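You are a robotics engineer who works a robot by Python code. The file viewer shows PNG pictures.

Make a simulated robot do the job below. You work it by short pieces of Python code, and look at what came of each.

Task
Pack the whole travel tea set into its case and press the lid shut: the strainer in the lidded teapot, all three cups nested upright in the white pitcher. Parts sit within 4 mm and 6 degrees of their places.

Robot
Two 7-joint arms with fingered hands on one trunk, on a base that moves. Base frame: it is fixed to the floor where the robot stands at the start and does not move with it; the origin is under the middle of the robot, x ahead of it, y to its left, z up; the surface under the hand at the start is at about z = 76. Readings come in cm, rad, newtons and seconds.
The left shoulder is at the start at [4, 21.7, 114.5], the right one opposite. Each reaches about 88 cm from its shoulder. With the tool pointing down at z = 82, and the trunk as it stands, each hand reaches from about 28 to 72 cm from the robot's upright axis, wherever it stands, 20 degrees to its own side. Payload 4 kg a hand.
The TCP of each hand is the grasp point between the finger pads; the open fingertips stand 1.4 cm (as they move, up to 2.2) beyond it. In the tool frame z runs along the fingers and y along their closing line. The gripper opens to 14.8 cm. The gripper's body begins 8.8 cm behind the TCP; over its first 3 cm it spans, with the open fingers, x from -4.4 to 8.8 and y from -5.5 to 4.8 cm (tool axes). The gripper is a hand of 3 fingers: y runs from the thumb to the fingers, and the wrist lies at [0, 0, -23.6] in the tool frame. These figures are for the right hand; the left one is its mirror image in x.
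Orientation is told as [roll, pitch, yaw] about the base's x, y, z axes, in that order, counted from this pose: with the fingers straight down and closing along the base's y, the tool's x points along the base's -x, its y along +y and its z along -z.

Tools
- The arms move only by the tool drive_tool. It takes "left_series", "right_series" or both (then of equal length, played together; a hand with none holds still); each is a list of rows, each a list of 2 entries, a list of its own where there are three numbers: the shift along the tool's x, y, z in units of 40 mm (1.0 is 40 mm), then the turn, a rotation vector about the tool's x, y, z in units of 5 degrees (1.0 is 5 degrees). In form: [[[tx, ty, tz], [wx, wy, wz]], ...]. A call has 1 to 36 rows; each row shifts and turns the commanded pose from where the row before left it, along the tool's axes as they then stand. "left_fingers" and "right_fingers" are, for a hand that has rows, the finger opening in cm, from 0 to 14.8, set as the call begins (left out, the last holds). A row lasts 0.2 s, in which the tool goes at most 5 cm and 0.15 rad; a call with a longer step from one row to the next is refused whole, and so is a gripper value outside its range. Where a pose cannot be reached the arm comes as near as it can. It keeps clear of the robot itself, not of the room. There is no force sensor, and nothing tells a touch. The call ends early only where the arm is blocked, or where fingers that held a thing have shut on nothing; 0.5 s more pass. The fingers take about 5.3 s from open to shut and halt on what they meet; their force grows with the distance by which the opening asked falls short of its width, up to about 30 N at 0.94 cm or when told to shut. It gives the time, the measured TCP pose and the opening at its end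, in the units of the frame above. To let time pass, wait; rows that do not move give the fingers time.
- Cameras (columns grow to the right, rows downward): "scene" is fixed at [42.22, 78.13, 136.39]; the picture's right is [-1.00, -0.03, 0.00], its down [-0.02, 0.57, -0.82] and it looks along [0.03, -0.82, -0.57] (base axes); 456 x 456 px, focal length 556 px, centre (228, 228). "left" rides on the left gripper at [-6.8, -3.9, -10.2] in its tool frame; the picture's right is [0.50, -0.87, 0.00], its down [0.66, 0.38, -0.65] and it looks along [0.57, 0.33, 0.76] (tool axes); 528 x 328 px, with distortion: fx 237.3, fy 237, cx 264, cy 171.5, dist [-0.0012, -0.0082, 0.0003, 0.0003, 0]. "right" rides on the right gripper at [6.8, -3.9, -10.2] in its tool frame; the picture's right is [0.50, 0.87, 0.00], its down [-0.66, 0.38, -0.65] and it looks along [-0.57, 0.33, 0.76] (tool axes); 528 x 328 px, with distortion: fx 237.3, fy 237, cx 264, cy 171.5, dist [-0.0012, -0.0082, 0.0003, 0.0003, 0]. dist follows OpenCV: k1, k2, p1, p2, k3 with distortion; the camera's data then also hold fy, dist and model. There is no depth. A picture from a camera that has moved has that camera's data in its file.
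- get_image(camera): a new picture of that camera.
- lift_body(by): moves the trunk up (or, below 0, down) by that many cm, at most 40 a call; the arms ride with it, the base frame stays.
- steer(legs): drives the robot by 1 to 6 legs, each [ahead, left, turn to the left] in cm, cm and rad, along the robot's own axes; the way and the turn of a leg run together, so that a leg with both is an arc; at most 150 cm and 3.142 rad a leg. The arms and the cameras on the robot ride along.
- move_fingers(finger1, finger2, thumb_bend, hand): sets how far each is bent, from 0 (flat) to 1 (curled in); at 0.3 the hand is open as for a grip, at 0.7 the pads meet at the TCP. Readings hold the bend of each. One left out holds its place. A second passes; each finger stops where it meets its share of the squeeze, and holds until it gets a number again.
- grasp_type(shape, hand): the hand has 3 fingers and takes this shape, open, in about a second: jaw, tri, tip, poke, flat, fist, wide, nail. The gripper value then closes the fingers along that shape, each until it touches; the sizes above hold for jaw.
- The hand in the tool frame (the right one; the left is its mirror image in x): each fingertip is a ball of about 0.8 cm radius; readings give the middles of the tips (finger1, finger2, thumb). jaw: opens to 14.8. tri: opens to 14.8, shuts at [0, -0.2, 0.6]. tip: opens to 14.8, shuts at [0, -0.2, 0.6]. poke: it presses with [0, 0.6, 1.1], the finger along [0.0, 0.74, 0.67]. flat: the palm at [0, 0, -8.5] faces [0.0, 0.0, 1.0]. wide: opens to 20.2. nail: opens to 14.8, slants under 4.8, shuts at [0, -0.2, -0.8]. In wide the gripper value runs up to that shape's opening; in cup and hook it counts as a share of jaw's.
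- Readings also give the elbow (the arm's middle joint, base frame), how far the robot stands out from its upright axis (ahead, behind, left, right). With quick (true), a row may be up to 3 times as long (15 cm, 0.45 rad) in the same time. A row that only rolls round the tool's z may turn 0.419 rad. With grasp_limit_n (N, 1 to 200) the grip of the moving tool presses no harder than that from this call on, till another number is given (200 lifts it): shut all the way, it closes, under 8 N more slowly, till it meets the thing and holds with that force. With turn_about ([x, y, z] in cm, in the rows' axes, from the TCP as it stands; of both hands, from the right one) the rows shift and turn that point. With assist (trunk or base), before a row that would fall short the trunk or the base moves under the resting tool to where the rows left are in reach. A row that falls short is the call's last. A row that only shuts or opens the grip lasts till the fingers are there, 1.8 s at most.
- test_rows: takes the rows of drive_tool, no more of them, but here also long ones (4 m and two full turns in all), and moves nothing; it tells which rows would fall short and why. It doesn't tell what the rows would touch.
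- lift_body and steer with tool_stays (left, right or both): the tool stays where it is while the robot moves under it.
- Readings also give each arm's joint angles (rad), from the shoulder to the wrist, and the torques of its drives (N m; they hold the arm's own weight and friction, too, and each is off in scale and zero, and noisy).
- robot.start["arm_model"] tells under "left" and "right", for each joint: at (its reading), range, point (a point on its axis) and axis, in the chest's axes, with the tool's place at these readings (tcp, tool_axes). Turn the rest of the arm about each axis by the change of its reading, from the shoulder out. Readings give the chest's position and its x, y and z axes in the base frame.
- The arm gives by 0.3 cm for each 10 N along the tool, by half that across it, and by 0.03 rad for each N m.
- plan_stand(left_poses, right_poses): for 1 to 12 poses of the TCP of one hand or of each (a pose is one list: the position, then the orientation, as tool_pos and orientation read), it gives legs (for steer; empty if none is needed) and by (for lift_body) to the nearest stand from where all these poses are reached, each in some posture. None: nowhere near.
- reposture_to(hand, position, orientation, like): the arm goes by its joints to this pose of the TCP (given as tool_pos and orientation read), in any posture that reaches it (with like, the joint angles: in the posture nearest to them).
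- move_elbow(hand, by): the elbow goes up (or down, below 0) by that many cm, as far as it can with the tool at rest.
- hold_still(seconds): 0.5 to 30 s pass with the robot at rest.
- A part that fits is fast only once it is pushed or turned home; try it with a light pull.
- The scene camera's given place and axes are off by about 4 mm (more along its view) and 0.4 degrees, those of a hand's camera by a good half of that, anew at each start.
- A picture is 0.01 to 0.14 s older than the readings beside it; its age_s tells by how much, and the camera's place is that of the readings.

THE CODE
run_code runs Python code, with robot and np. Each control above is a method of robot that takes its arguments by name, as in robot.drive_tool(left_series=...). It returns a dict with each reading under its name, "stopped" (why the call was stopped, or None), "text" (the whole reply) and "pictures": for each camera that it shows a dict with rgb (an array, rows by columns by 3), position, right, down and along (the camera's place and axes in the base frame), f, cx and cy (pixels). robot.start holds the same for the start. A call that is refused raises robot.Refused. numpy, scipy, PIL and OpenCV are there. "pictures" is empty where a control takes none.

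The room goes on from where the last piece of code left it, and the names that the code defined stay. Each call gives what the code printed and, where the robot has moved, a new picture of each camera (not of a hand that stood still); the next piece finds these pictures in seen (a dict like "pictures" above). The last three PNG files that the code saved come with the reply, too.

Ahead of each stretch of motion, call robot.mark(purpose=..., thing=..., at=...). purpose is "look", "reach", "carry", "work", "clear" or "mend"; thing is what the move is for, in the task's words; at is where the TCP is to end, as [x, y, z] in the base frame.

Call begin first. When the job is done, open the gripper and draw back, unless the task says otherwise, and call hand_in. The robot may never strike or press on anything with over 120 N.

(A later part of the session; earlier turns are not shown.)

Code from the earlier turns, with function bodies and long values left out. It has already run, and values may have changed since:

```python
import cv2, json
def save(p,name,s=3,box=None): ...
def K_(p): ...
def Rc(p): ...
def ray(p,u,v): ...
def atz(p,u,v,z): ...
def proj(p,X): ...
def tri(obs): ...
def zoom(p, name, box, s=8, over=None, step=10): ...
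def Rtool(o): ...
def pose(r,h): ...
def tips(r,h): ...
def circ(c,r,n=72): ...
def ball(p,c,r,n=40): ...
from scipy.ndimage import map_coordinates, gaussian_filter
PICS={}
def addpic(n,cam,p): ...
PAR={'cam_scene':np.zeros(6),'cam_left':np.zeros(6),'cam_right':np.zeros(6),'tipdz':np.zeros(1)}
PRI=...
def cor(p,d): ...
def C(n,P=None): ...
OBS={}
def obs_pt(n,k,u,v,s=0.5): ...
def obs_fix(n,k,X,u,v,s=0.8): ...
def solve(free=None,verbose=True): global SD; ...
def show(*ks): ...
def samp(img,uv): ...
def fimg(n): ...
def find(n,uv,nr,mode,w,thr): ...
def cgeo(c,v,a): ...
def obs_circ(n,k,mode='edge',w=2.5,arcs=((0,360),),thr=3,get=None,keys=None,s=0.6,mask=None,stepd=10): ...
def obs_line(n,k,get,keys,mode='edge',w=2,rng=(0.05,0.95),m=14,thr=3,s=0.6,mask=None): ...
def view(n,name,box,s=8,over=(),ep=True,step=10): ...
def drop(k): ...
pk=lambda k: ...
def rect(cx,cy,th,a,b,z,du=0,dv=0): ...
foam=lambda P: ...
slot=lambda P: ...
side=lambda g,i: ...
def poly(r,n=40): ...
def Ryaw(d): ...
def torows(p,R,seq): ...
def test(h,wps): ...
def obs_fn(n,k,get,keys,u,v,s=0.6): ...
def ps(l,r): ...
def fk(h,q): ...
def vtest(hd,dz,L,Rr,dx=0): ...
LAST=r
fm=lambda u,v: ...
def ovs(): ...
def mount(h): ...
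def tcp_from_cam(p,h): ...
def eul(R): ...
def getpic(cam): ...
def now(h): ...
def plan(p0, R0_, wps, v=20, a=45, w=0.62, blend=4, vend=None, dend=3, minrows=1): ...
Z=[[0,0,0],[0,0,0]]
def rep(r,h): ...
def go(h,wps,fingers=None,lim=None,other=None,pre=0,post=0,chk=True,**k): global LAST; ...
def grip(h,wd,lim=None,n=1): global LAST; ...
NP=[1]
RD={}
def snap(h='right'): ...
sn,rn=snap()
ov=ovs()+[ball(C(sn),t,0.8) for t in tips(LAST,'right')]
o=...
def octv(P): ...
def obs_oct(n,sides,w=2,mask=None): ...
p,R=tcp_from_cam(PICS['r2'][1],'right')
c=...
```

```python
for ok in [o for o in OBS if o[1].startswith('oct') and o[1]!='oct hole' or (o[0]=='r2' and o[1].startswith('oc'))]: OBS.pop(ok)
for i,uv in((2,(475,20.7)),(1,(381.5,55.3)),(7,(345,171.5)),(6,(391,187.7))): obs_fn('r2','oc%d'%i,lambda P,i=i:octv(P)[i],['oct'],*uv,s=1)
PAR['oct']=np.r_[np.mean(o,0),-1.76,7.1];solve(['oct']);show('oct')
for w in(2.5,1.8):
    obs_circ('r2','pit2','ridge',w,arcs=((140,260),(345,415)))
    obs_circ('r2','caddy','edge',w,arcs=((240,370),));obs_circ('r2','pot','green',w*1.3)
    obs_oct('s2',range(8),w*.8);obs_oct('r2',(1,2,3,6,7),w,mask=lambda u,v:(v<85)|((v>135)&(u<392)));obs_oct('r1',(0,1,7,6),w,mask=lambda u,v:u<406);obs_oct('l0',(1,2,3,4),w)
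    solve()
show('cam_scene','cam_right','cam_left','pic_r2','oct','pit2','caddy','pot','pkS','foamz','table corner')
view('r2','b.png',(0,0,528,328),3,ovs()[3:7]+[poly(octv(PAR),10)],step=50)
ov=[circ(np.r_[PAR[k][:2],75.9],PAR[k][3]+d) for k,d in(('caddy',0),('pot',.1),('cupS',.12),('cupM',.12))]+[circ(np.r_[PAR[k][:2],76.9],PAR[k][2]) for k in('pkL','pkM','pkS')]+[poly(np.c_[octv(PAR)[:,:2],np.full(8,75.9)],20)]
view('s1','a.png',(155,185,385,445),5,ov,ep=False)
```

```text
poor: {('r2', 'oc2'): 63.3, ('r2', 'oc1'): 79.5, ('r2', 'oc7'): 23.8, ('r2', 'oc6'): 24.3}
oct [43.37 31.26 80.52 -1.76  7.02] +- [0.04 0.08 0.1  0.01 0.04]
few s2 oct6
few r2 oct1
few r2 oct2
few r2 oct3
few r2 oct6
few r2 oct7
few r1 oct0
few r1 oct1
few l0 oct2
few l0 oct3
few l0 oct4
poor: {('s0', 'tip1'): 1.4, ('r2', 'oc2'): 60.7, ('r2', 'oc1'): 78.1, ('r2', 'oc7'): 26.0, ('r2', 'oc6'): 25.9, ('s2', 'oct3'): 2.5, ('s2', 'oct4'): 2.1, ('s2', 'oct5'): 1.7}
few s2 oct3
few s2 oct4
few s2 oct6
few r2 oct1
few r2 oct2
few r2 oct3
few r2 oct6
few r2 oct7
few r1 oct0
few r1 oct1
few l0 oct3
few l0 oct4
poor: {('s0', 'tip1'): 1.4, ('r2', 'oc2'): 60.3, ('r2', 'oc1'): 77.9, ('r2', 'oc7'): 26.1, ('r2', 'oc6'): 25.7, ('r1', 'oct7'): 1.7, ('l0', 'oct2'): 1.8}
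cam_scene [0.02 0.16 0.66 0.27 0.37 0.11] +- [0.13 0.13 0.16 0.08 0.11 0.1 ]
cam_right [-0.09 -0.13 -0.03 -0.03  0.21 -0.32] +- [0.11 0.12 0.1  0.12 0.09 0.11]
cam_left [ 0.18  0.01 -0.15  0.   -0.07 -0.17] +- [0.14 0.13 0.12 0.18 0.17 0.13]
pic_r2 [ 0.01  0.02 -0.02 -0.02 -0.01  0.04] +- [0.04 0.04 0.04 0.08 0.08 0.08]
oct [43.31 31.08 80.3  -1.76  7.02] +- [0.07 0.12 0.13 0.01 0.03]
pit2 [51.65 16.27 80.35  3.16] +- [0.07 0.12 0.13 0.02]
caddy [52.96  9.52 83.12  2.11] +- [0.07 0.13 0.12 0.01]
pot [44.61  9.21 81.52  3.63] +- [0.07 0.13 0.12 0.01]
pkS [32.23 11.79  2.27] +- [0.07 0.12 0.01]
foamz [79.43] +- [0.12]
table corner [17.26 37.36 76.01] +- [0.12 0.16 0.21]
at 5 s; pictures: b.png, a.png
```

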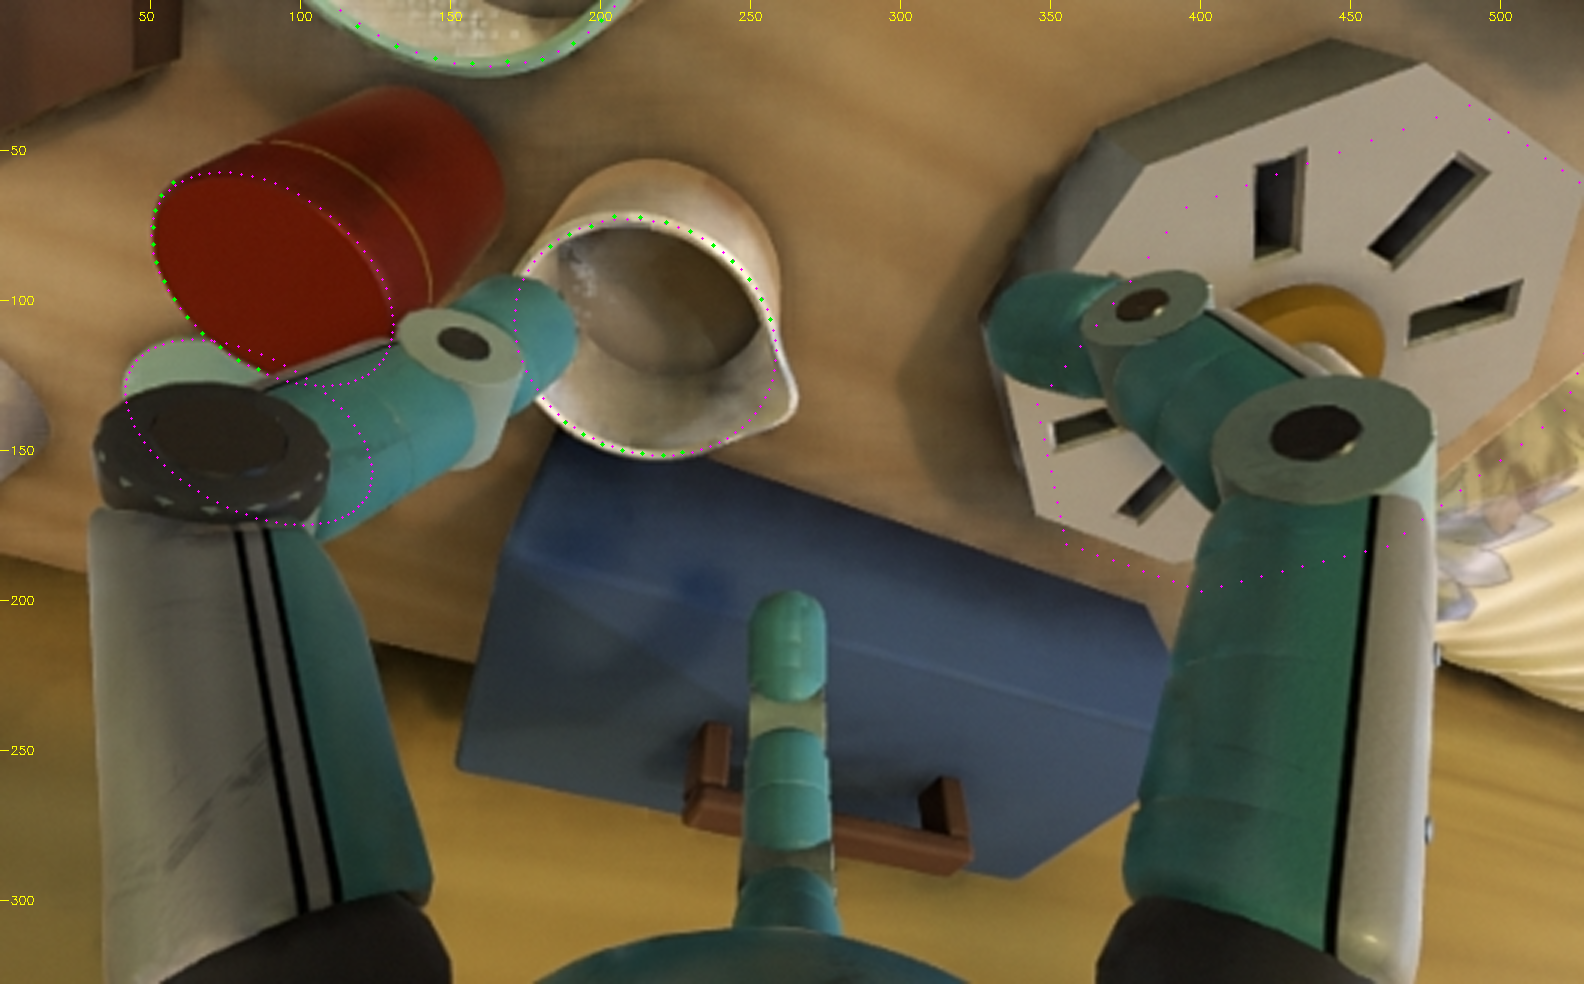

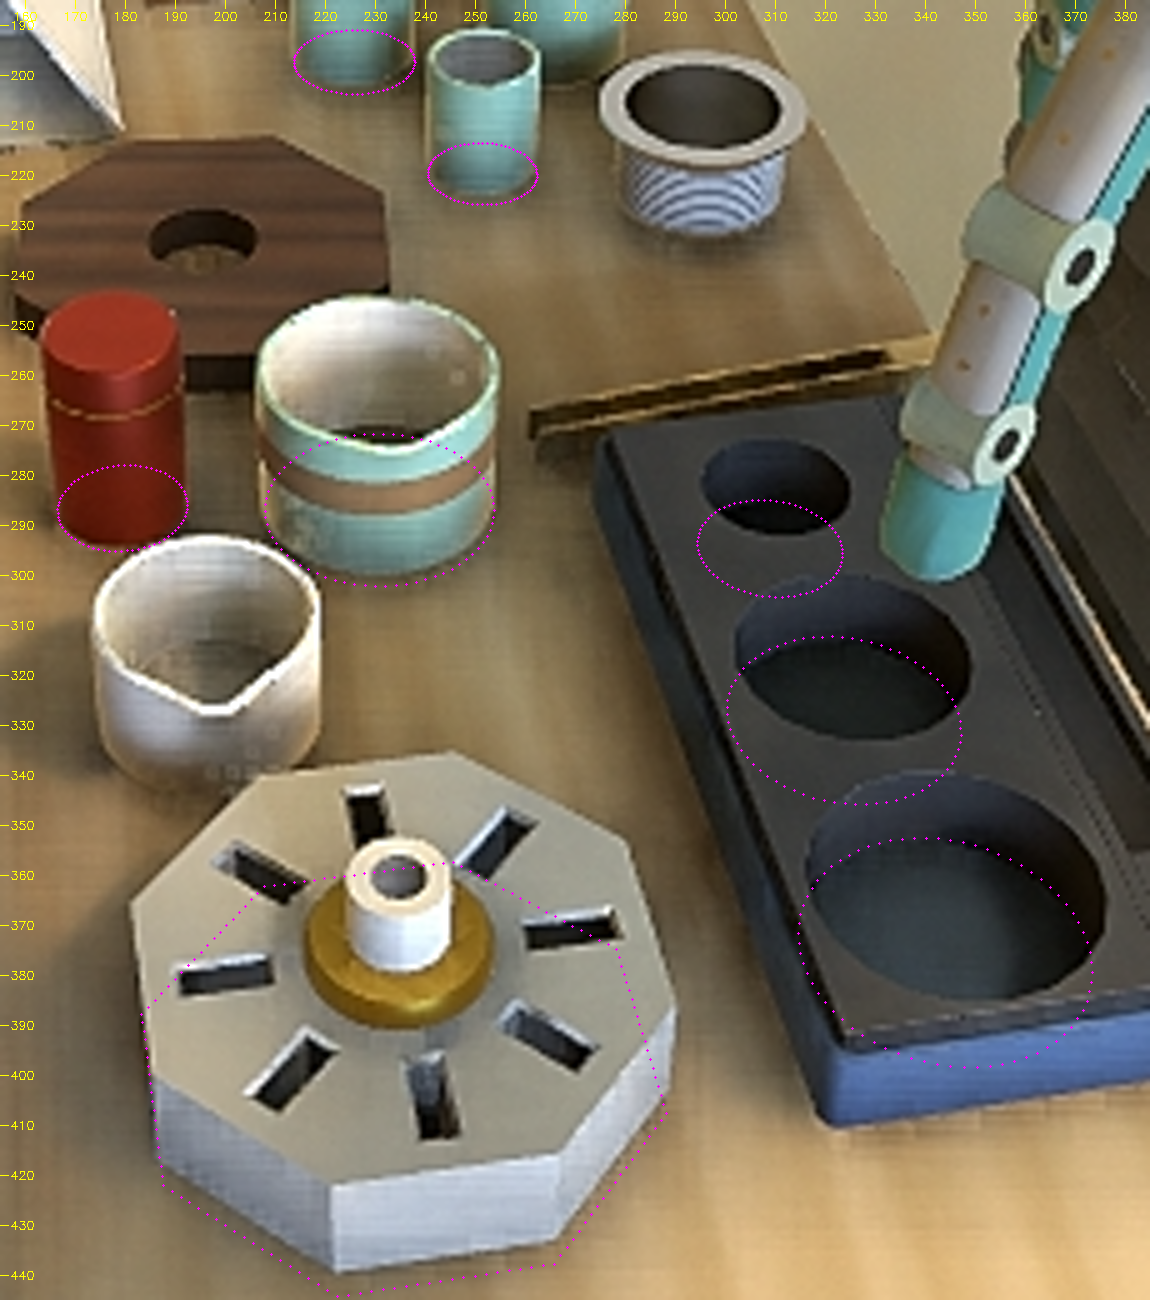

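```python
for ok in [x for x in OBS if x[1].startswith('oct') and x[1]!='oct hole' or (x[0]=='r2' and x[1].startswith('oc'))]: OBS.pop(ok)
PAR['oct']=np.r_[np.mean(o,0),-1.76,7.1]
pv=proj(C('r2'),octv(PAR));print(pv)
for uv in((475,20.7),(381.5,55.3),(345,171.5),(391,187.7)):
    i=int(np.linalg.norm(pv-uv,axis=1).argmin());obs_fn('r2','oc%d'%i,lambda P,i=i:octv(P)[i],['oct'],*uv,s=1)
solve(['oct']);show('oct')
print(np.array(o)-PAR['oct'][:3],np.linalg.norm(np.array(o)-np.mean(o,0),axis=1))
view('r2','b.png',(300,0,528,228),4,[poly(octv(PAR),10)],step=50)
view('s2','a.png',(170,320,310,450),6,[poly(octv(PAR),10)])
```

```text
[[379.95  55.32]
 [471.96  21.  ]
 [526.21  59.3 ]
 [507.59 124.98]
 [450.69 171.52]
 [389.99 186.81]
 [344.58 170.49]
 [333.26 122.52]]
poor: {}
oct [43.32 30.3  79.36 -1.76  7.15] +- [0.03 0.04 0.05 0.   0.03]
[[-1.25 -7.09 -0.06]
 [-5.98 -4.08 -0.06]
 [-6.97  1.34 -0.06]
 [-4.    5.81 -0.06]
 [ 1.38  6.85 -0.06]
 [ 5.9   3.81 -0.06]
 [ 7.02 -1.44 -0.06]
 [ 4.08 -6.05 -0.06]] [7.1  7.2  7.14 7.16 7.09 7.06 7.13 7.19]
at 5 s; pictures: b.png, a.png
```

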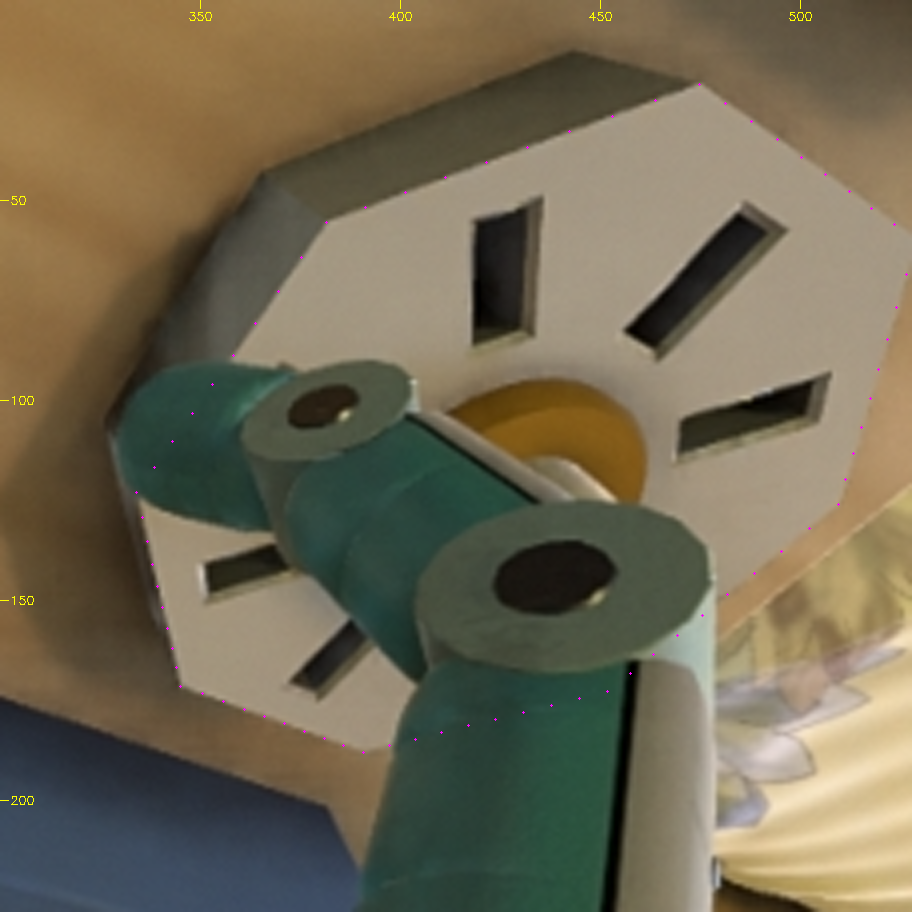

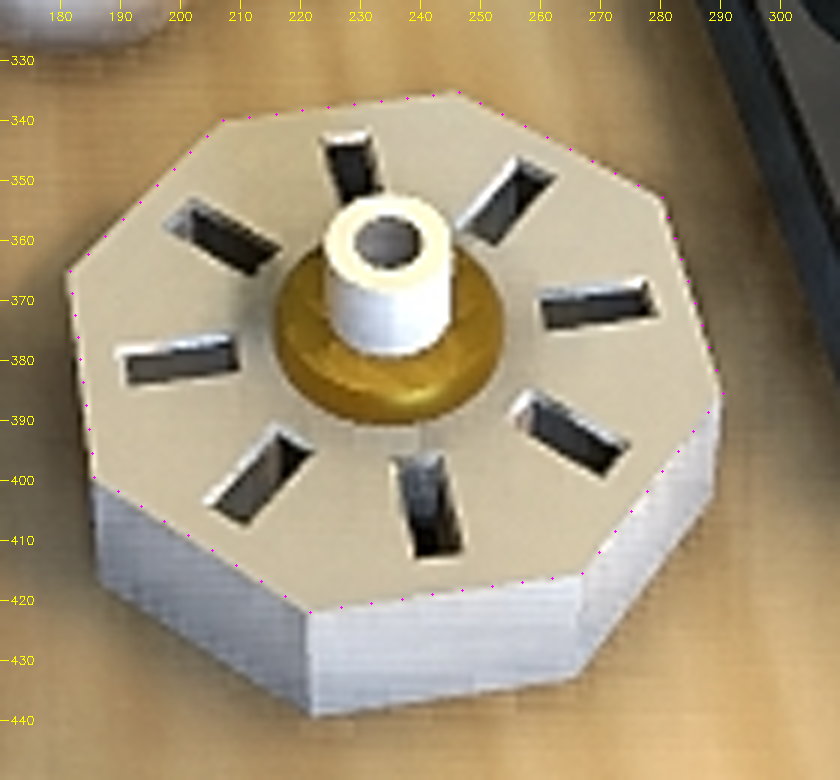

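```python
PAR['tz']=np.array([75.9])
octb=lambda P:np.c_[octv(P)[:,:2],np.full(8,P['tz'][0])]
for w in(2,1.5):
    obs_oct('s2',range(8),w*.8);obs_oct('r2',(0,1,2,5,6),w,mask=lambda u,v:(v<85)|(u>500)|((v>135)&(u<392)));obs_oct('r1',(0,7,6,5),w,mask=lambda u,v:u<406);obs_oct('l0',(1,2,3,4),w)
    for n,ii in(('s2',(2,3,4)),('r2',(0,)),('r1',(0,7))):
        for i in ii: obs_line(n,'octb%d'%i,side(octb,i),['oct','tz'],w=w,m=5,rng=(.15,.85))
    solve()
show('cam_scene','cam_right','cam_left','oct','tz','pit2','caddy','pot','pkS','foamz')
cx,cy,cz=PAR['caddy'][:3]
robot.mark(purpose='reach',thing='tea caddy',at=[cx,cy,cz-0.6])
go('right',[(51,14.5,86.3,5),(cx,cy,85.3,5)],fingers=5.8)
sn,rn=snap()
```

```text
few s2 oct3
few s2 oct4
few s2 oct5
few s2 oct6
few r2 oct5
few r2 oct6
few r1 oct5
few l0 oct4
poor: {('s0', 'tip1'): 1.4, ('s0', 'slot0'): 1.4, ('r1', 'oct6'): 2.4, ('l0', 'oct3'): 2.3}
few s2 oct3
few s2 oct4
few s2 oct5
few s2 oct6
few r2 oct5
few r2 oct6
few r1 oct6
few r1 oct5
few l0 oct3
few l0 oct4
poor: {('s0', 'tip1'): 1.4, ('s0', 'slot0'): 1.4}
cam_scene [0.02 0.11 0.65 0.31 0.37 0.13] +- [0.13 0.13 0.16 0.08 0.11 0.09]
cam_right [-0.05 -0.11 -0.03 -0.03  0.24 -0.32] +- [0.11 0.11 0.09 0.11 0.09 0.1 ]
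cam_left [ 0.2   0.01 -0.04 -0.03 -0.12 -0.13] +- [0.14 0.13 0.12 0.18 0.17 0.13]
oct [43.33 30.35 79.4  -1.76  7.15] +- [0.07 0.12 0.12 0.   0.02]
tz [76.] +- [0.13]
pit2 [51.65 16.3  80.38  3.15] +- [0.07 0.12 0.13 0.02]
caddy [52.96  9.54 83.12  2.11] +- [0.07 0.13 0.12 0.01]
pot [44.6   9.24 81.52  3.64] +- [0.07 0.12 0.12 0.01]
pkS [32.22 11.81  2.27] +- [0.07 0.12 0.01]
foamz [79.43] +- [0.12]
right t 6.4 stopped None | tcp [52.83  9.54 85.4 ] rp(mrad) [2.53 3.63] yaw 5.07 | read [53.05, 9.39, 85.34] grip 5.85 
   tips [[3.23, 1.79, 0.59], [-3.23, 1.84, 0.59], [-0.04, -3.73, 0.62]] q [1.459, 0.222, -1.566, 1.396, -2.26, 1.852, 2.285] 
   tq [16.28, 0.74, 9.64, 1.98, -0.05, 0.05, -0.14] chest [0.35, 0.32, 114.46]
pics 3
at 6 s; pictures: scene, right
```

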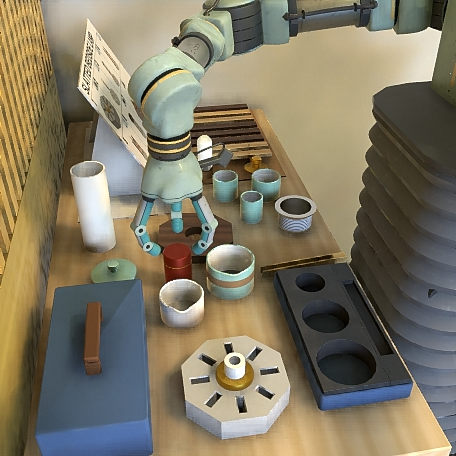

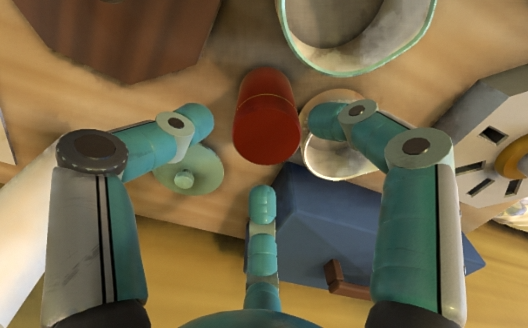

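```python
for w in(3,1.8):
    obs_circ('r3','caddy','edge',w*1.3,arcs=((-45,115),));obs_circ('r3','pot','green',w,arcs=((290,400),))
    obs_circ('r3','pit2','ridge',w,arcs=((280,400),),mask=lambda u,v:v>143);obs_circ('s3','pit2','ridge',w*.6,arcs=((150,410),))
    obs_circ('r3','plid','edge',w,mask=lambda u,v:(u>203)|(v>178))
    obs_oct('r3',(0,7,6),w,mask=lambda u,v:(v<120)|(u>462))
    solve()
show('cam_scene','cam_right','pic_r2','pic_r3','tz','pit2','caddy','pot','plid','pkS','foamz')
view('r3','b.png',(130,0,450,228),4,ovs()[3:7],step=50)
cx,cy,cz=PAR['caddy'][:3]
go('right',[(cx,cy,cz-0.7,5)],v=8)
grip('right',0,lim=8)
sn,rn=snap()
```

```text
few r3 oct0
few r3 oct6
poor: {('s0', 'tip1'): 1.5, ('s0', 'slot0'): 1.4}
few r3 oct0
few r3 oct6
poor: {('s0', 'tip1'): 1.5, ('s0', 'slot0'): 1.4}
cam_scene [-0.    0.11  0.6   0.32  0.34  0.18] +- [0.13 0.13 0.15 0.08 0.1  0.09]
cam_right [-0.07 -0.13 -0.02 -0.03  0.19 -0.34] +- [0.11 0.11 0.09 0.1  0.08 0.1 ]
pic_r2 [ 0.04  0.02  0.    0.02 -0.02 -0.04] +- [0.03 0.03 0.03 0.08 0.07 0.06]
pic_r3 [-0.03 -0.01 -0.03 -0.03  0.03 -0.  ] +- [0.03 0.03 0.03 0.07 0.07 0.07]
tz [75.99] +- [0.13]
pit2 [51.61 16.34 80.37  3.15] +- [0.07 0.12 0.12 0.01]
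caddy [52.93  9.58 83.11  2.1 ] +- [0.07 0.12 0.12 0.01]
pot [44.59  9.25 81.5   3.65] +- [0.07 0.12 0.12 0.01]
plid [64.    7.55 76.81  3.71] +- [0.08 0.13 0.13 0.01]
pkS [32.19 11.82  2.27] +- [0.07 0.12 0.01]
foamz [79.44] +- [0.12]
right t 7.5 stopped None | tcp [52.82  9.49 82.32] rp(mrad) [-0.93 -2.59] yaw 4.95 | read [53.04, 9.5, 82.35] grip 5.85 
   tips [[3.23, 1.79, 0.59], [-3.23, 1.84, 0.59], [-0.04, -3.73, 0.62]] q [1.407, 0.213, -1.58, 1.379, -2.29, 1.806, 2.302] 
   tq [15.62, -0.19, 9.73, 2.19, -0.29, -0.09, -0.03] chest [0.35, 0.33, 114.46]
right t 9.4 stopped None | tcp [52.83  9.5  82.3 ] rp(mrad) [-0.51 -2.88] yaw 4.96 | read [53.05, 9.51, 82.33] grip 4.06 
   tips [[2.32, 1.45, 0.64], [-2.53, 1.41, 0.62], [-0.04, -2.61, 0.43]] q [1.407, 0.213, -1.578, 1.379, -2.292, 1.806, 2.304] 
   tq [15.85, 0.24, 10.1, 2.57, -0.17, -0.03, -0.09] chest [0.36, 0.33, 114.46]
pics 4
at 9 s; pictures: scene, right, b.png
```

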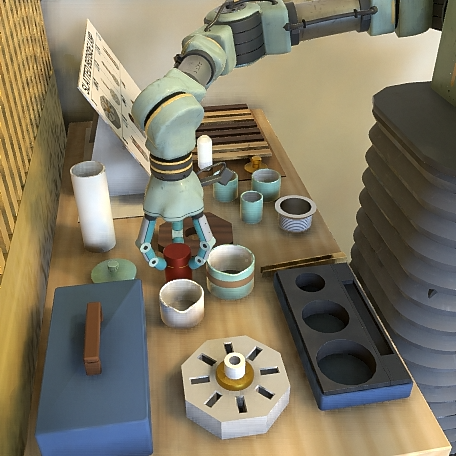

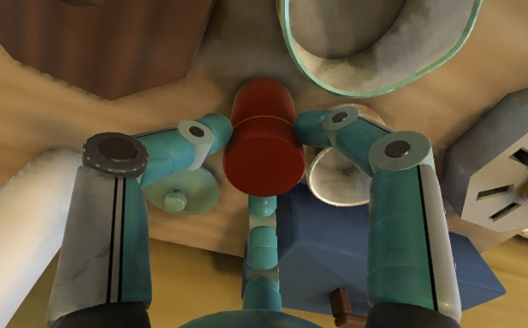

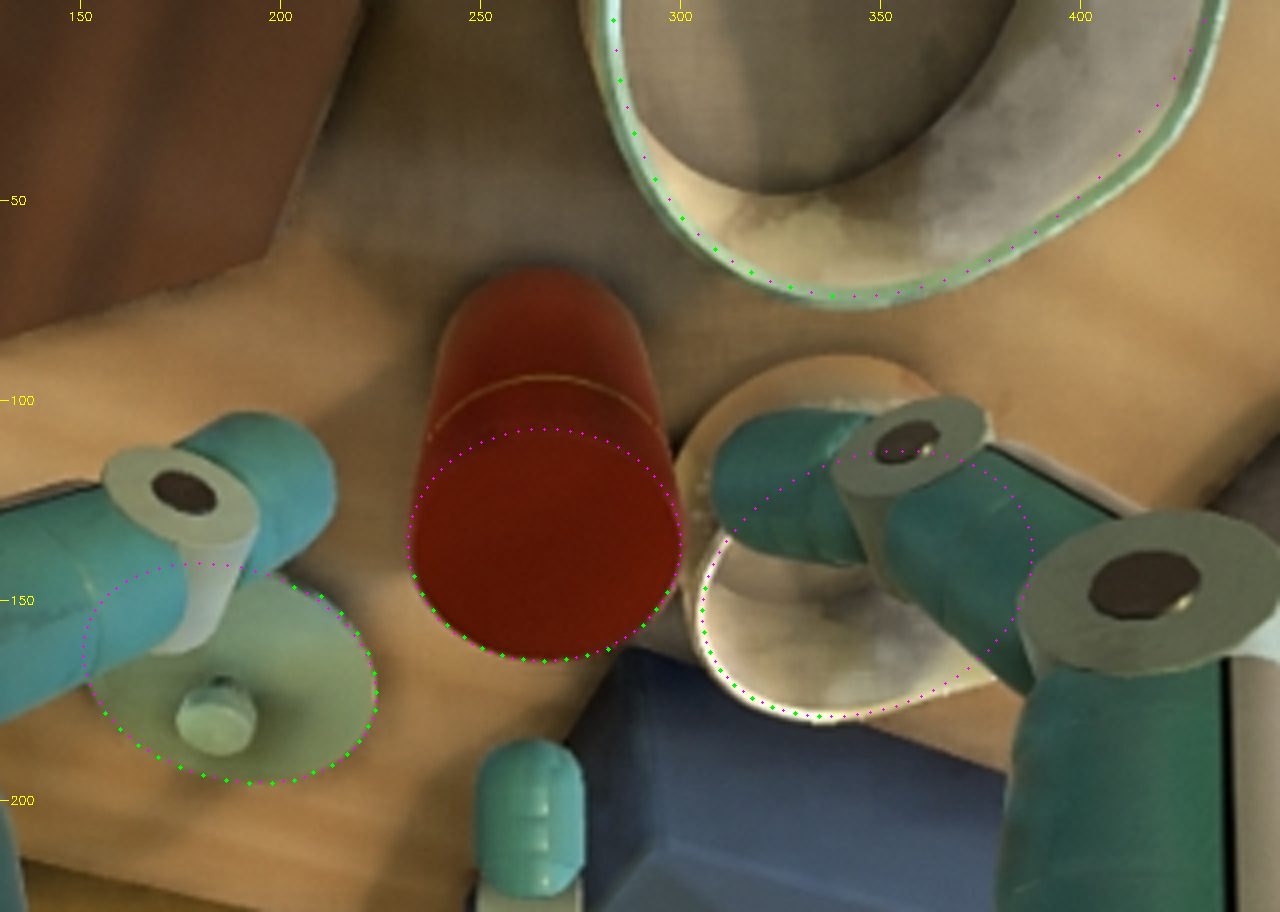

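```python
def tool(n):
    # tool pose of a hand picture with its own fitted noise taken out
    cam,p=PICS[n];return tcp_from_cam(cor(p,PAR.get('pic_'+n,np.zeros(6))),cam)
PAR['caddy_g']=PAR['caddy'].copy();PRI['caddy_g']=(PAR['caddy'].copy(),np.array([.3,.3,.02,.01]))
for w in(4,2):
    obs_circ('r4','caddy_g','edge',w,arcs=((-45,115),));obs_circ('s4','caddy_g','edge',1.5);obs_circ('r4','pot','green',w,arcs=((290,400),))
    obs_circ('r4','pit2','ridge',w*.8,arcs=((280,400),),mask=lambda u,v:v>165);solve()
show('caddy','caddy_g','pic_r4')
p,R=tool('r4');HB=R.T@(np.r_[PAR['caddy_g'][:2],PAR['tz']]-p);HT=R.T@(PAR['caddy_g'][:3]-p);print('in hand',HB,HT)
def tcp_for(X,loc,yaw): return np.array(X,float)-Ryaw(yaw)@loc
T=tcp_for(np.r_[PAR['pkS'][:2],PAR['foamz']+0.7],HB,60);print(T)
robot.mark(purpose='carry',thing='tea caddy',at=[T[0],T[1],83.1])
go('right',[(p[0],p[1],91,5),(T[0],T[1],90.5,60),(*T,60)],blend=[(3,5),(6,3)],vend=6,dend=1)
sn,rn=snap()
```

```text
poor: {('s0', 'tip1'): 1.6, ('s0', 'slot0'): 1.4}
poor: {('s0', 'tip1'): 1.6, ('s0', 'slot0'): 1.4}
caddy [52.95  9.56 83.1   2.11] +- [0.07 0.11 0.03 0.01]
caddy_g [52.93  9.48 83.11  2.1 ] +- [0.07 0.11 0.02 0.01]
pic_r4 [ 0.03  0.04 -0.03  0.03 -0.02 -0.03] +- [0.03 0.03 0.03 0.08 0.08 0.08]
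in hand [-0.09 -0.07  6.38] [-0.11 -0.07 -0.76]
[32.09 11.76 86.49]
right t 12.8 stopped None | tcp [32.17 12.06 86.71] rp(mrad) [-1.43  5.01] yaw 59.87 | read [32.39, 11.95, 86.55] grip 3.97 
   tips [[2.32, 1.45, 0.64], [-2.33, 1.51, 0.44], [-0.04, -2.61, 0.43]] q [1.503, 0.098, -1.635, 2.014, -2.253, 1.866, 2.065] 
   tq [12.66, 0.69, 9.87, 1.9, -0.26, -0.09, -0.07] chest [0.42, 0.4, 114.24]
pics 5
at 13 s; pictures: scene, right
```

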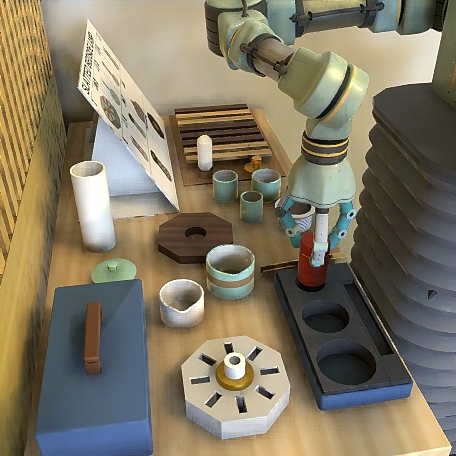

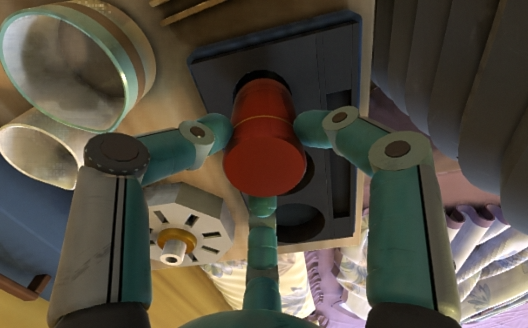

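```python
def fmask(rd,extra=None):
    # rough outline of the fingers in the right hand camera
    m=np.zeros((328,528),np.uint8);pos,M=mount('right');c=dict(PICS['r0'][1]);c['position']=pos;c['right'],c['down'],c['along']=M;c=cor(c,PAR['cam_right'])
    for t in np.array(rd['right_fingertips']):
        r=np.hypot(*t[:2]);e=np.r_[t[:2]/r,0]
        ch=[t,e*min(r+1.35,8.1)+[0,0,-1.4],e*min(6.55,r+2.5)+[0,0,-4.7],e*4+[0,0,-8.7]]
        for a,b in zip(ch,ch[1:]):
            for s in np.linspace(0,1,6): cv2.fillConvexPoly(m,np.round(np.clip(proj({k:v for k,v in c.items() if k!='dist'},ball(c,a+s*(b-a),1.3,16)),-2000,2000)).astype(np.int32),1)
    if extra is not None: cv2.fillConvexPoly(m,cv2.convexHull(np.round(extra).astype(np.int32)),1)
    m[305:]=1
    return lambda u,v:m[np.clip(v.astype(int),0,327),np.clip(u.astype(int),0,527)]==0
def hull(n,c,r,z0,z1): return proj(C(n),np.r_[circ([c[0],c[1],z0],r),circ([c[0],c[1],z1],r)])
def AND(*ms): return lambda u,v:np.all([m(u,v) for m in ms],0)
def NOT(pts):
    hh=cv2.convexHull(np.array(pts,np.float32));return lambda u,v:np.array([cv2.pointPolygonTest(hh,(float(a),float(b)),False)<0 for a,b in zip(u,v)])
import io,contextlib
def obs_case(n,m,pks=('pkL','pkM','pkS'),w=2,sl=True):
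    with contextlib.redirect_stdout(io.StringIO()):
        for k in pks: obs_circ(n,k,'up',w,get=pk(k),keys=[k,'foamz'],mask=m)
        if sl:
            for i in range(4): obs_line(n,'slot%d'%i,side(slot,i),['case','slot','foamz'],w=w,m=12 if i%2 else 4,rng=(.05,.95) if i%2 else(.25,.75),mask=m)
p,R=tool('r5');m=fmask(RD[5],hull('r5',p,2.3,p[2]-6.2,p[2]+1))
for w in(3,1.8):
    obs_case('r5',m,w=w);obs_circ('r5','pot','green',w,arcs=((150,400),),mask=m);obs_oct('r5',range(8),w,mask=m);obs_circ('r5','pit2','ridge',w,arcs=((280,400),),mask=m);solve()
show('cam_scene','cam_right','pic_r5','caddy_g','pkS','pkM','pkL','foamz','tz')
p,R=tool('r4');HB=R.T@(np.r_[PAR['caddy_g'][:2],PAR['tz']]-p);HT=R.T@(PAR['caddy_g'][:3]-p);print('in hand',HB,HT)
p,R=tool('r5');print('bottom',p+R@HB,'top',p+R@HT)
ov=ovs()[3:]+[circ(p+R@HT,2.11),circ(p+R@HB+[0,0,.2],2.11)]
view('r5','a.png',(170,0,380,260),5,ov,step=20);view('s5','b.png',(275,210,365,310),11,ov)
a=PICS['r4'][1]['rgb'][60:210,200:330];b=PICS['r5'][1]['rgb'][60:210,200:330]
red=lambda x:np.clip((x[...,0].astype(float)+4)/(x[...,1]+8.0)*80-100,0,255).astype(np.uint8)
save(np.concatenate([a,b,np.stack([red(a),red(b),red(b)],-1)],1),'c.png',4)
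```

```text
few r5 oct7
poor: {('s0', 'tip1'): 1.9, ('l0', 'slot0'): 1.7, ('r5', 'pot'): 3.1, ('r5', 'oct3'): 1.5, ('r5', 'oct5'): 3.8, ('r5', 'pit2'): 1.8}
few r5 oct6
few r5 oct7
poor: {('s0', 'tip1'): 2.0, ('l0', 'slot0'): 1.8, ('r5', 'oct4'): 1.9, ('r5', 'oct5'): 1.4}
cam_scene [-0.03  0.21  0.48  0.34  0.33  0.2 ] +- [0.12 0.11 0.13 0.08 0.08 0.08]
cam_right [ 0.14 -0.04  0.02 -0.03  0.25 -0.35] +- [0.05 0.05 0.04 0.08 0.07 0.08]
pic_r5 [ 0.03 -0.01 -0.02 -0.04 -0.02 -0.15] +- [0.04 0.03 0.03 0.07 0.06 0.06]
caddy_g [52.9   9.71 83.11  2.1 ] +- [0.05 0.06 0.02 0.01]
pkS [32.17 11.98  2.27] +- [0.05 0.06 0.01]
pkM [30.61 19.32  3.39] +- [0.05 0.06 0.01]
pkL [28.76 27.75  3.87] +- [0.05 0.07 0.01]
foamz [79.4] +- [0.04]
tz [75.97] +- [0.06]
in hand [-0.07  0.16  6.4 ] [-0.09  0.17 -0.75]
bottom [32.01 12.14 80.31] top [32.05 12.2  87.46]
at 13 s; pictures: a.png, b.png, c.png
```

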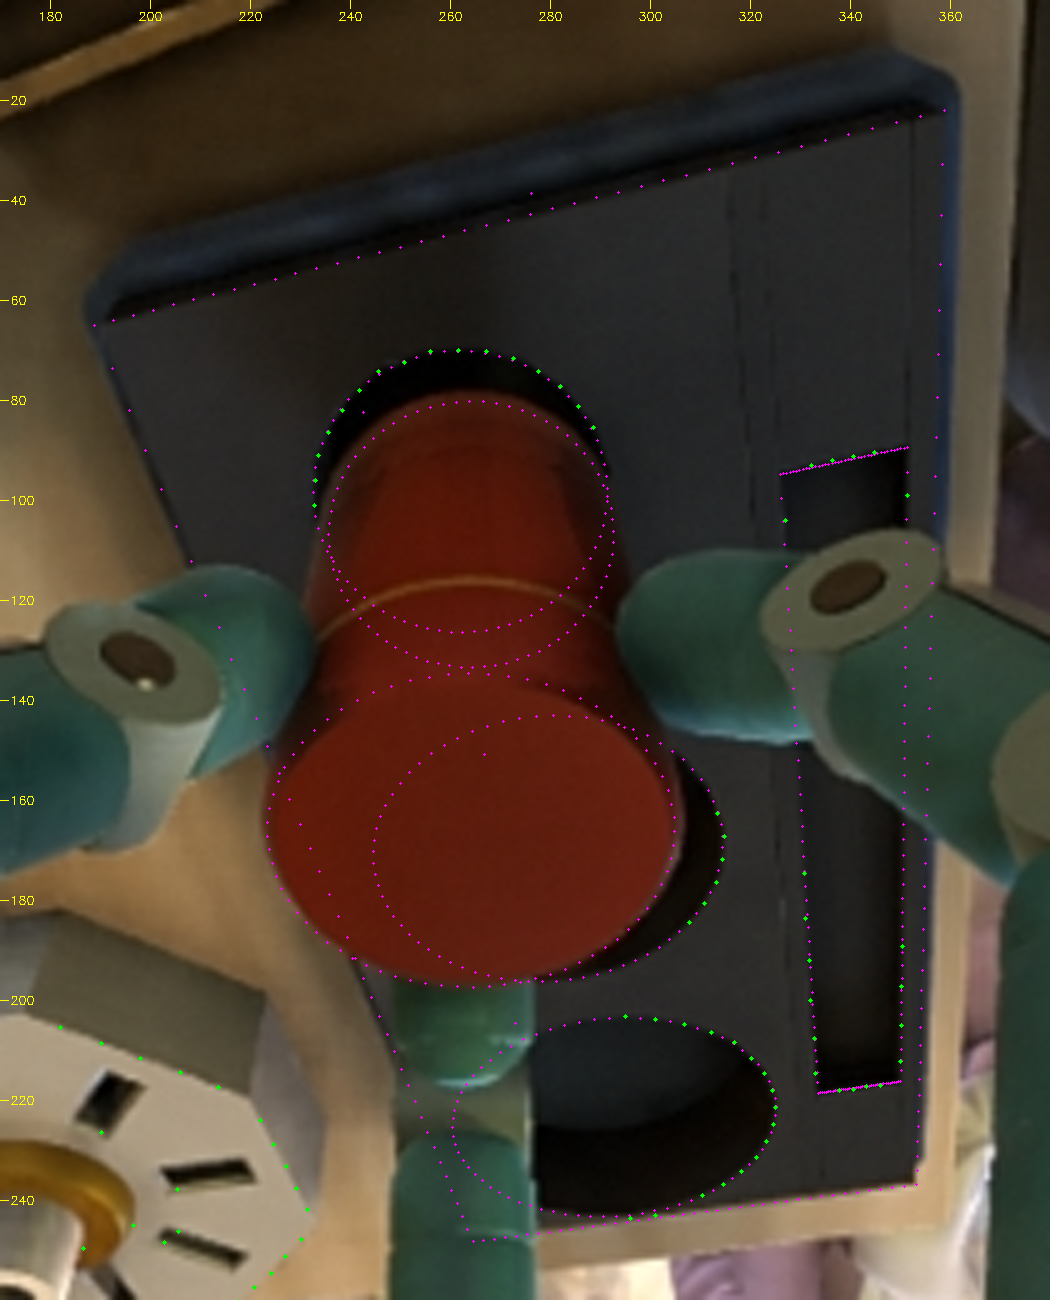

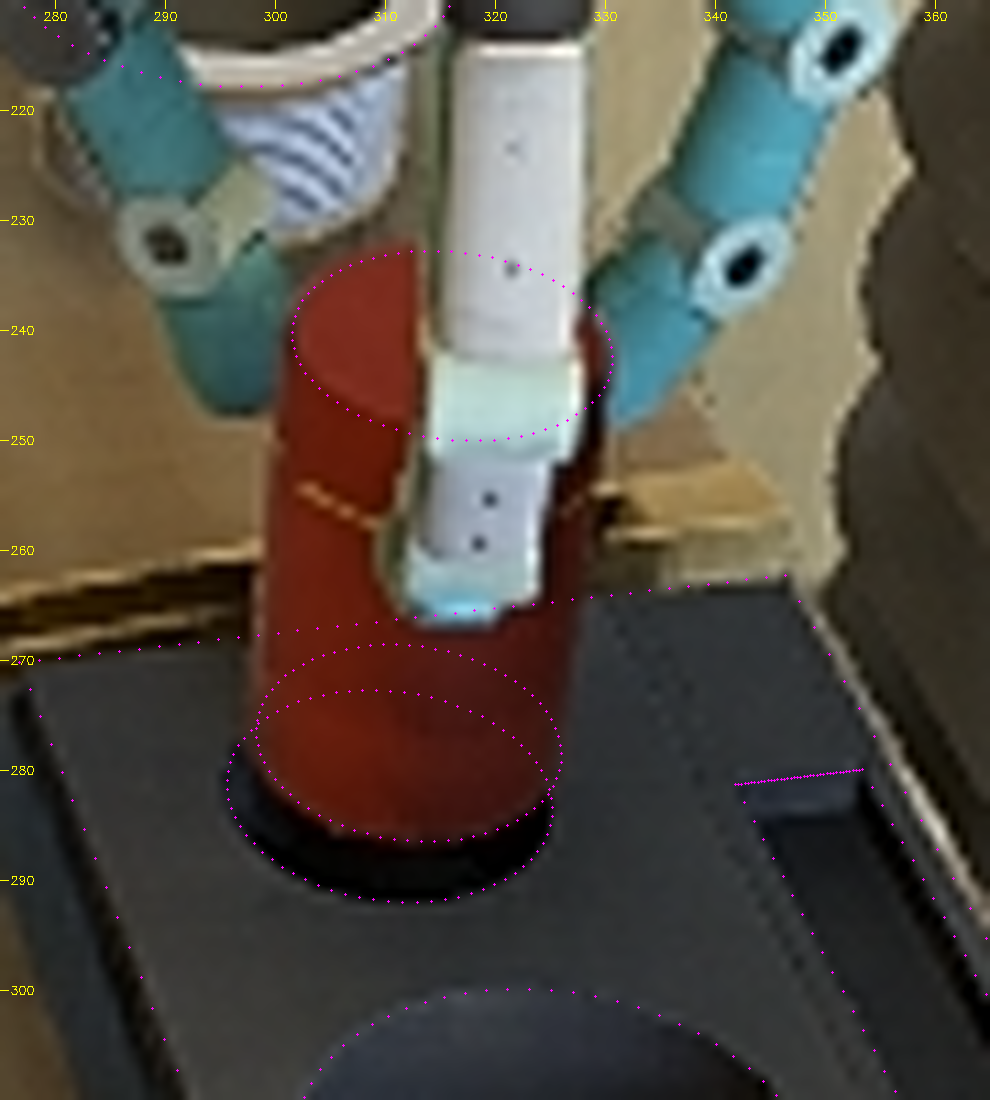

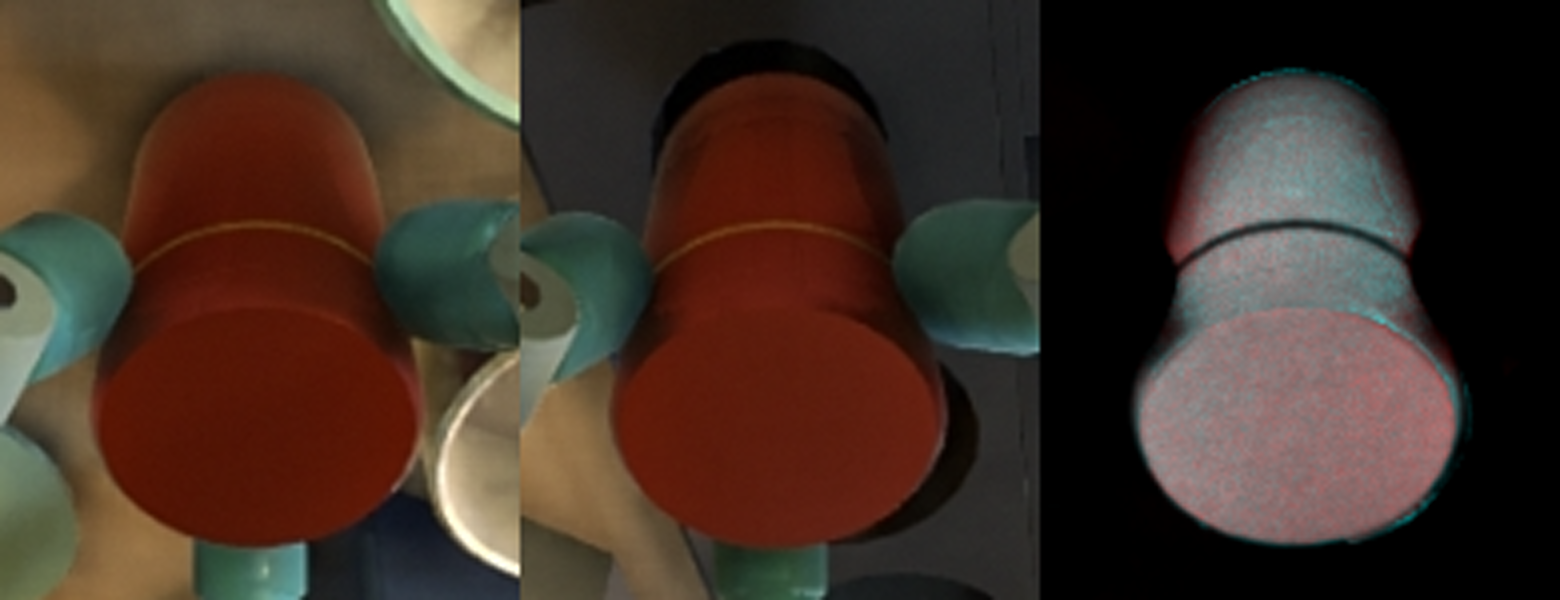

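```python
for k in('oct3','oct4','oct5'): OBS.pop(('r5',k),None)
p,R=now('right');T=p+[0.14,-0.13,0]
e=eul(R)
go('right',[(T[0],T[1],p[2]-0.65,60),(T[0],T[1],p[2]-1.4,60)],v=2.5,blend=.2)
sn,rn=snap()
def inhand(n0,n1,name='c.png',box=(180,40,350,230),s=3):
    a=PICS[n0][1]['rgb'][box[1]:box[3],box[0]:box[2]];b=PICS[n1][1]['rgb'][box[1]:box[3],box[0]:box[2]]
    def ed(x):
        x=gaussian_filter(x.astype(float),(.7,.7,0));return np.clip(np.sqrt((np.gradient(x,axis=0)**2+np.gradient(x,axis=1)**2).sum(2))*9,0,255).astype(np.uint8)
    save(np.concatenate([a,b,np.stack([ed(a),ed(b),ed(b)],-1)],1),name,s)
def locate(n,rad,dz0,dz1,pks=('pkL','pkM','pkS'),extra=(),sl=True):
    p,R=tool(n);m=AND(fmask(RD[int(n[1:])],hull(n,p,rad,p[2]+dz0,p[2]+dz1)),*[NOT(hull(n,*x)) for x in extra])
    for w in(2.5,1.6):
        obs_case(n,m,pks,w,sl);solve(['pic_'+n],False)
    show('pic_'+n);return m
locate(rn,2.25,-6.2,1)
p,R=tool(rn);print('bottom',p+R@HB,'pocket',PAR['pkS']);inhand('r5',rn)
```

```text
right t 14.2 stopped None | tcp [32.41 11.77 85.37] rp(mrad) [2.13 0.03] yaw 59.81 | read [32.48, 11.72, 85.15] grip 3.97 
   tips [[2.3, 1.5, 0.61], [-2.33, 1.51, 0.44], [-0.04, -2.61, 0.43]] q [1.475, 0.113, -1.656, 2.018, -2.281, 1.841, 2.068] 
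   tq [12.53, -0.2, 9.59, 1.99, -0.23, 0.01, -0.05] chest [0.42, 0.4, 114.24]
pics 6
pic_r6 [ 0.03 -0.01  0.01 -0.09 -0.08  0.03] +- [0.03 0.03 0.03 0.06 0.06 0.07]
bottom [32.24 11.89 78.94] pocket [32.17 11.98  2.27]
at 14 s; pictures: scene, right, c.png
```

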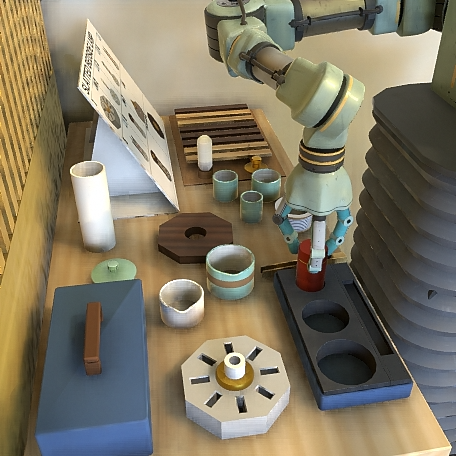

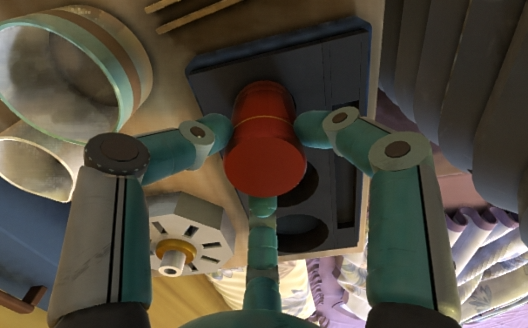

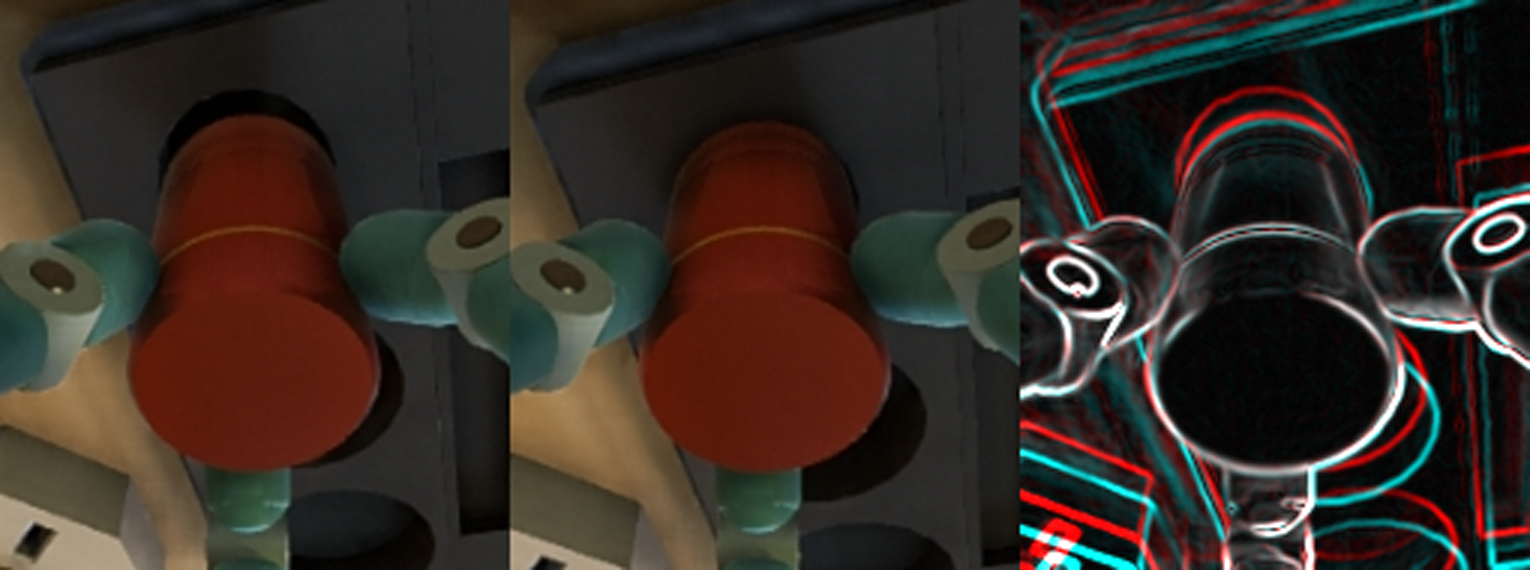

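```python
def rel(h,ds,dyaw=0,**k):
    p,R=now(h);e=eul(R)
    return go(h,[(*(p+np.array(d)),np.degrees(e[2])+dyaw,e[0]*1000,e[1]*1000) for d in ds],**k)
rel('right',[(-0.05,0.07,-2.12)],v=4)
robot.mark(purpose='clear',thing='tea caddy',at=[32.3,11.9,87.5])
grip('right',5.4)
px,py,pz=PAR['pit2'][:3];p,R=now('right')
robot.mark(purpose='reach',thing='white pitcher',at=[px,py,pz-0.2])
go('right',[(p[0],p[1],89,60),(px,py,88.5,22),(px,py,84,22)],fingers=7.7,blend=[(2.5,5),(5,3)],vend=6,dend=1)
sn,rn=snap()
```

```text
right t 15.4 stopped None | tcp [32.41 11.71 83.13] rp(mrad) [4.4 0.4] yaw 59.91 | read [32.46, 11.79, 83.13] grip 3.99 
   tips [[2.3, 1.5, 0.61], [-2.41, 1.47, 0.46], [-0.04, -2.61, 0.43]] q [1.438, 0.11, -1.689, 2.004, -2.318, 1.817, 2.075] 
   tq [12.72, -0.36, 10.12, 2.39, -0.19, -0.02, -0.13] chest [0.42, 0.39, 114.24]
right t 16.6 stopped None | tcp [32.42 11.74 83.09] rp(mrad) [4.49 0.4 ] yaw 59.91 | read [32.47, 11.81, 83.09] grip 5.43 
   tips [[3.01, 1.8, 0.6], [-3.01, 1.69, 0.59], [-0.05, -3.39, 0.52]] q [1.438, 0.11, -1.689, 2.002, -2.318, 1.817, 2.073] 
   tq [13.04, -0.26, 9.86, 2.53, -0.17, -0.02, -0.1] chest [0.42, 0.39, 114.24]
right t 19.3 stopped None | tcp [51.62 16.64 84.09] rp(mrad) [-0.34 -2.31] yaw 22.01 | read [51.68, 16.77, 84.05] grip 7.65 
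   tips [[3.97, 2.23, 0.61], [-4.04, 2.24, 0.61], [0.06, -4.55, 0.6]] q [1.463, 0.021, -1.607, 1.201, -2.225, 1.798, 2.025] 
   tq [16.56, -0.37, 8.9, 1.66, -0.06, 0.04, -0.14] chest [0.47, 0.41, 114.24]
pics 7
at 19 s; pictures: scene, right
```

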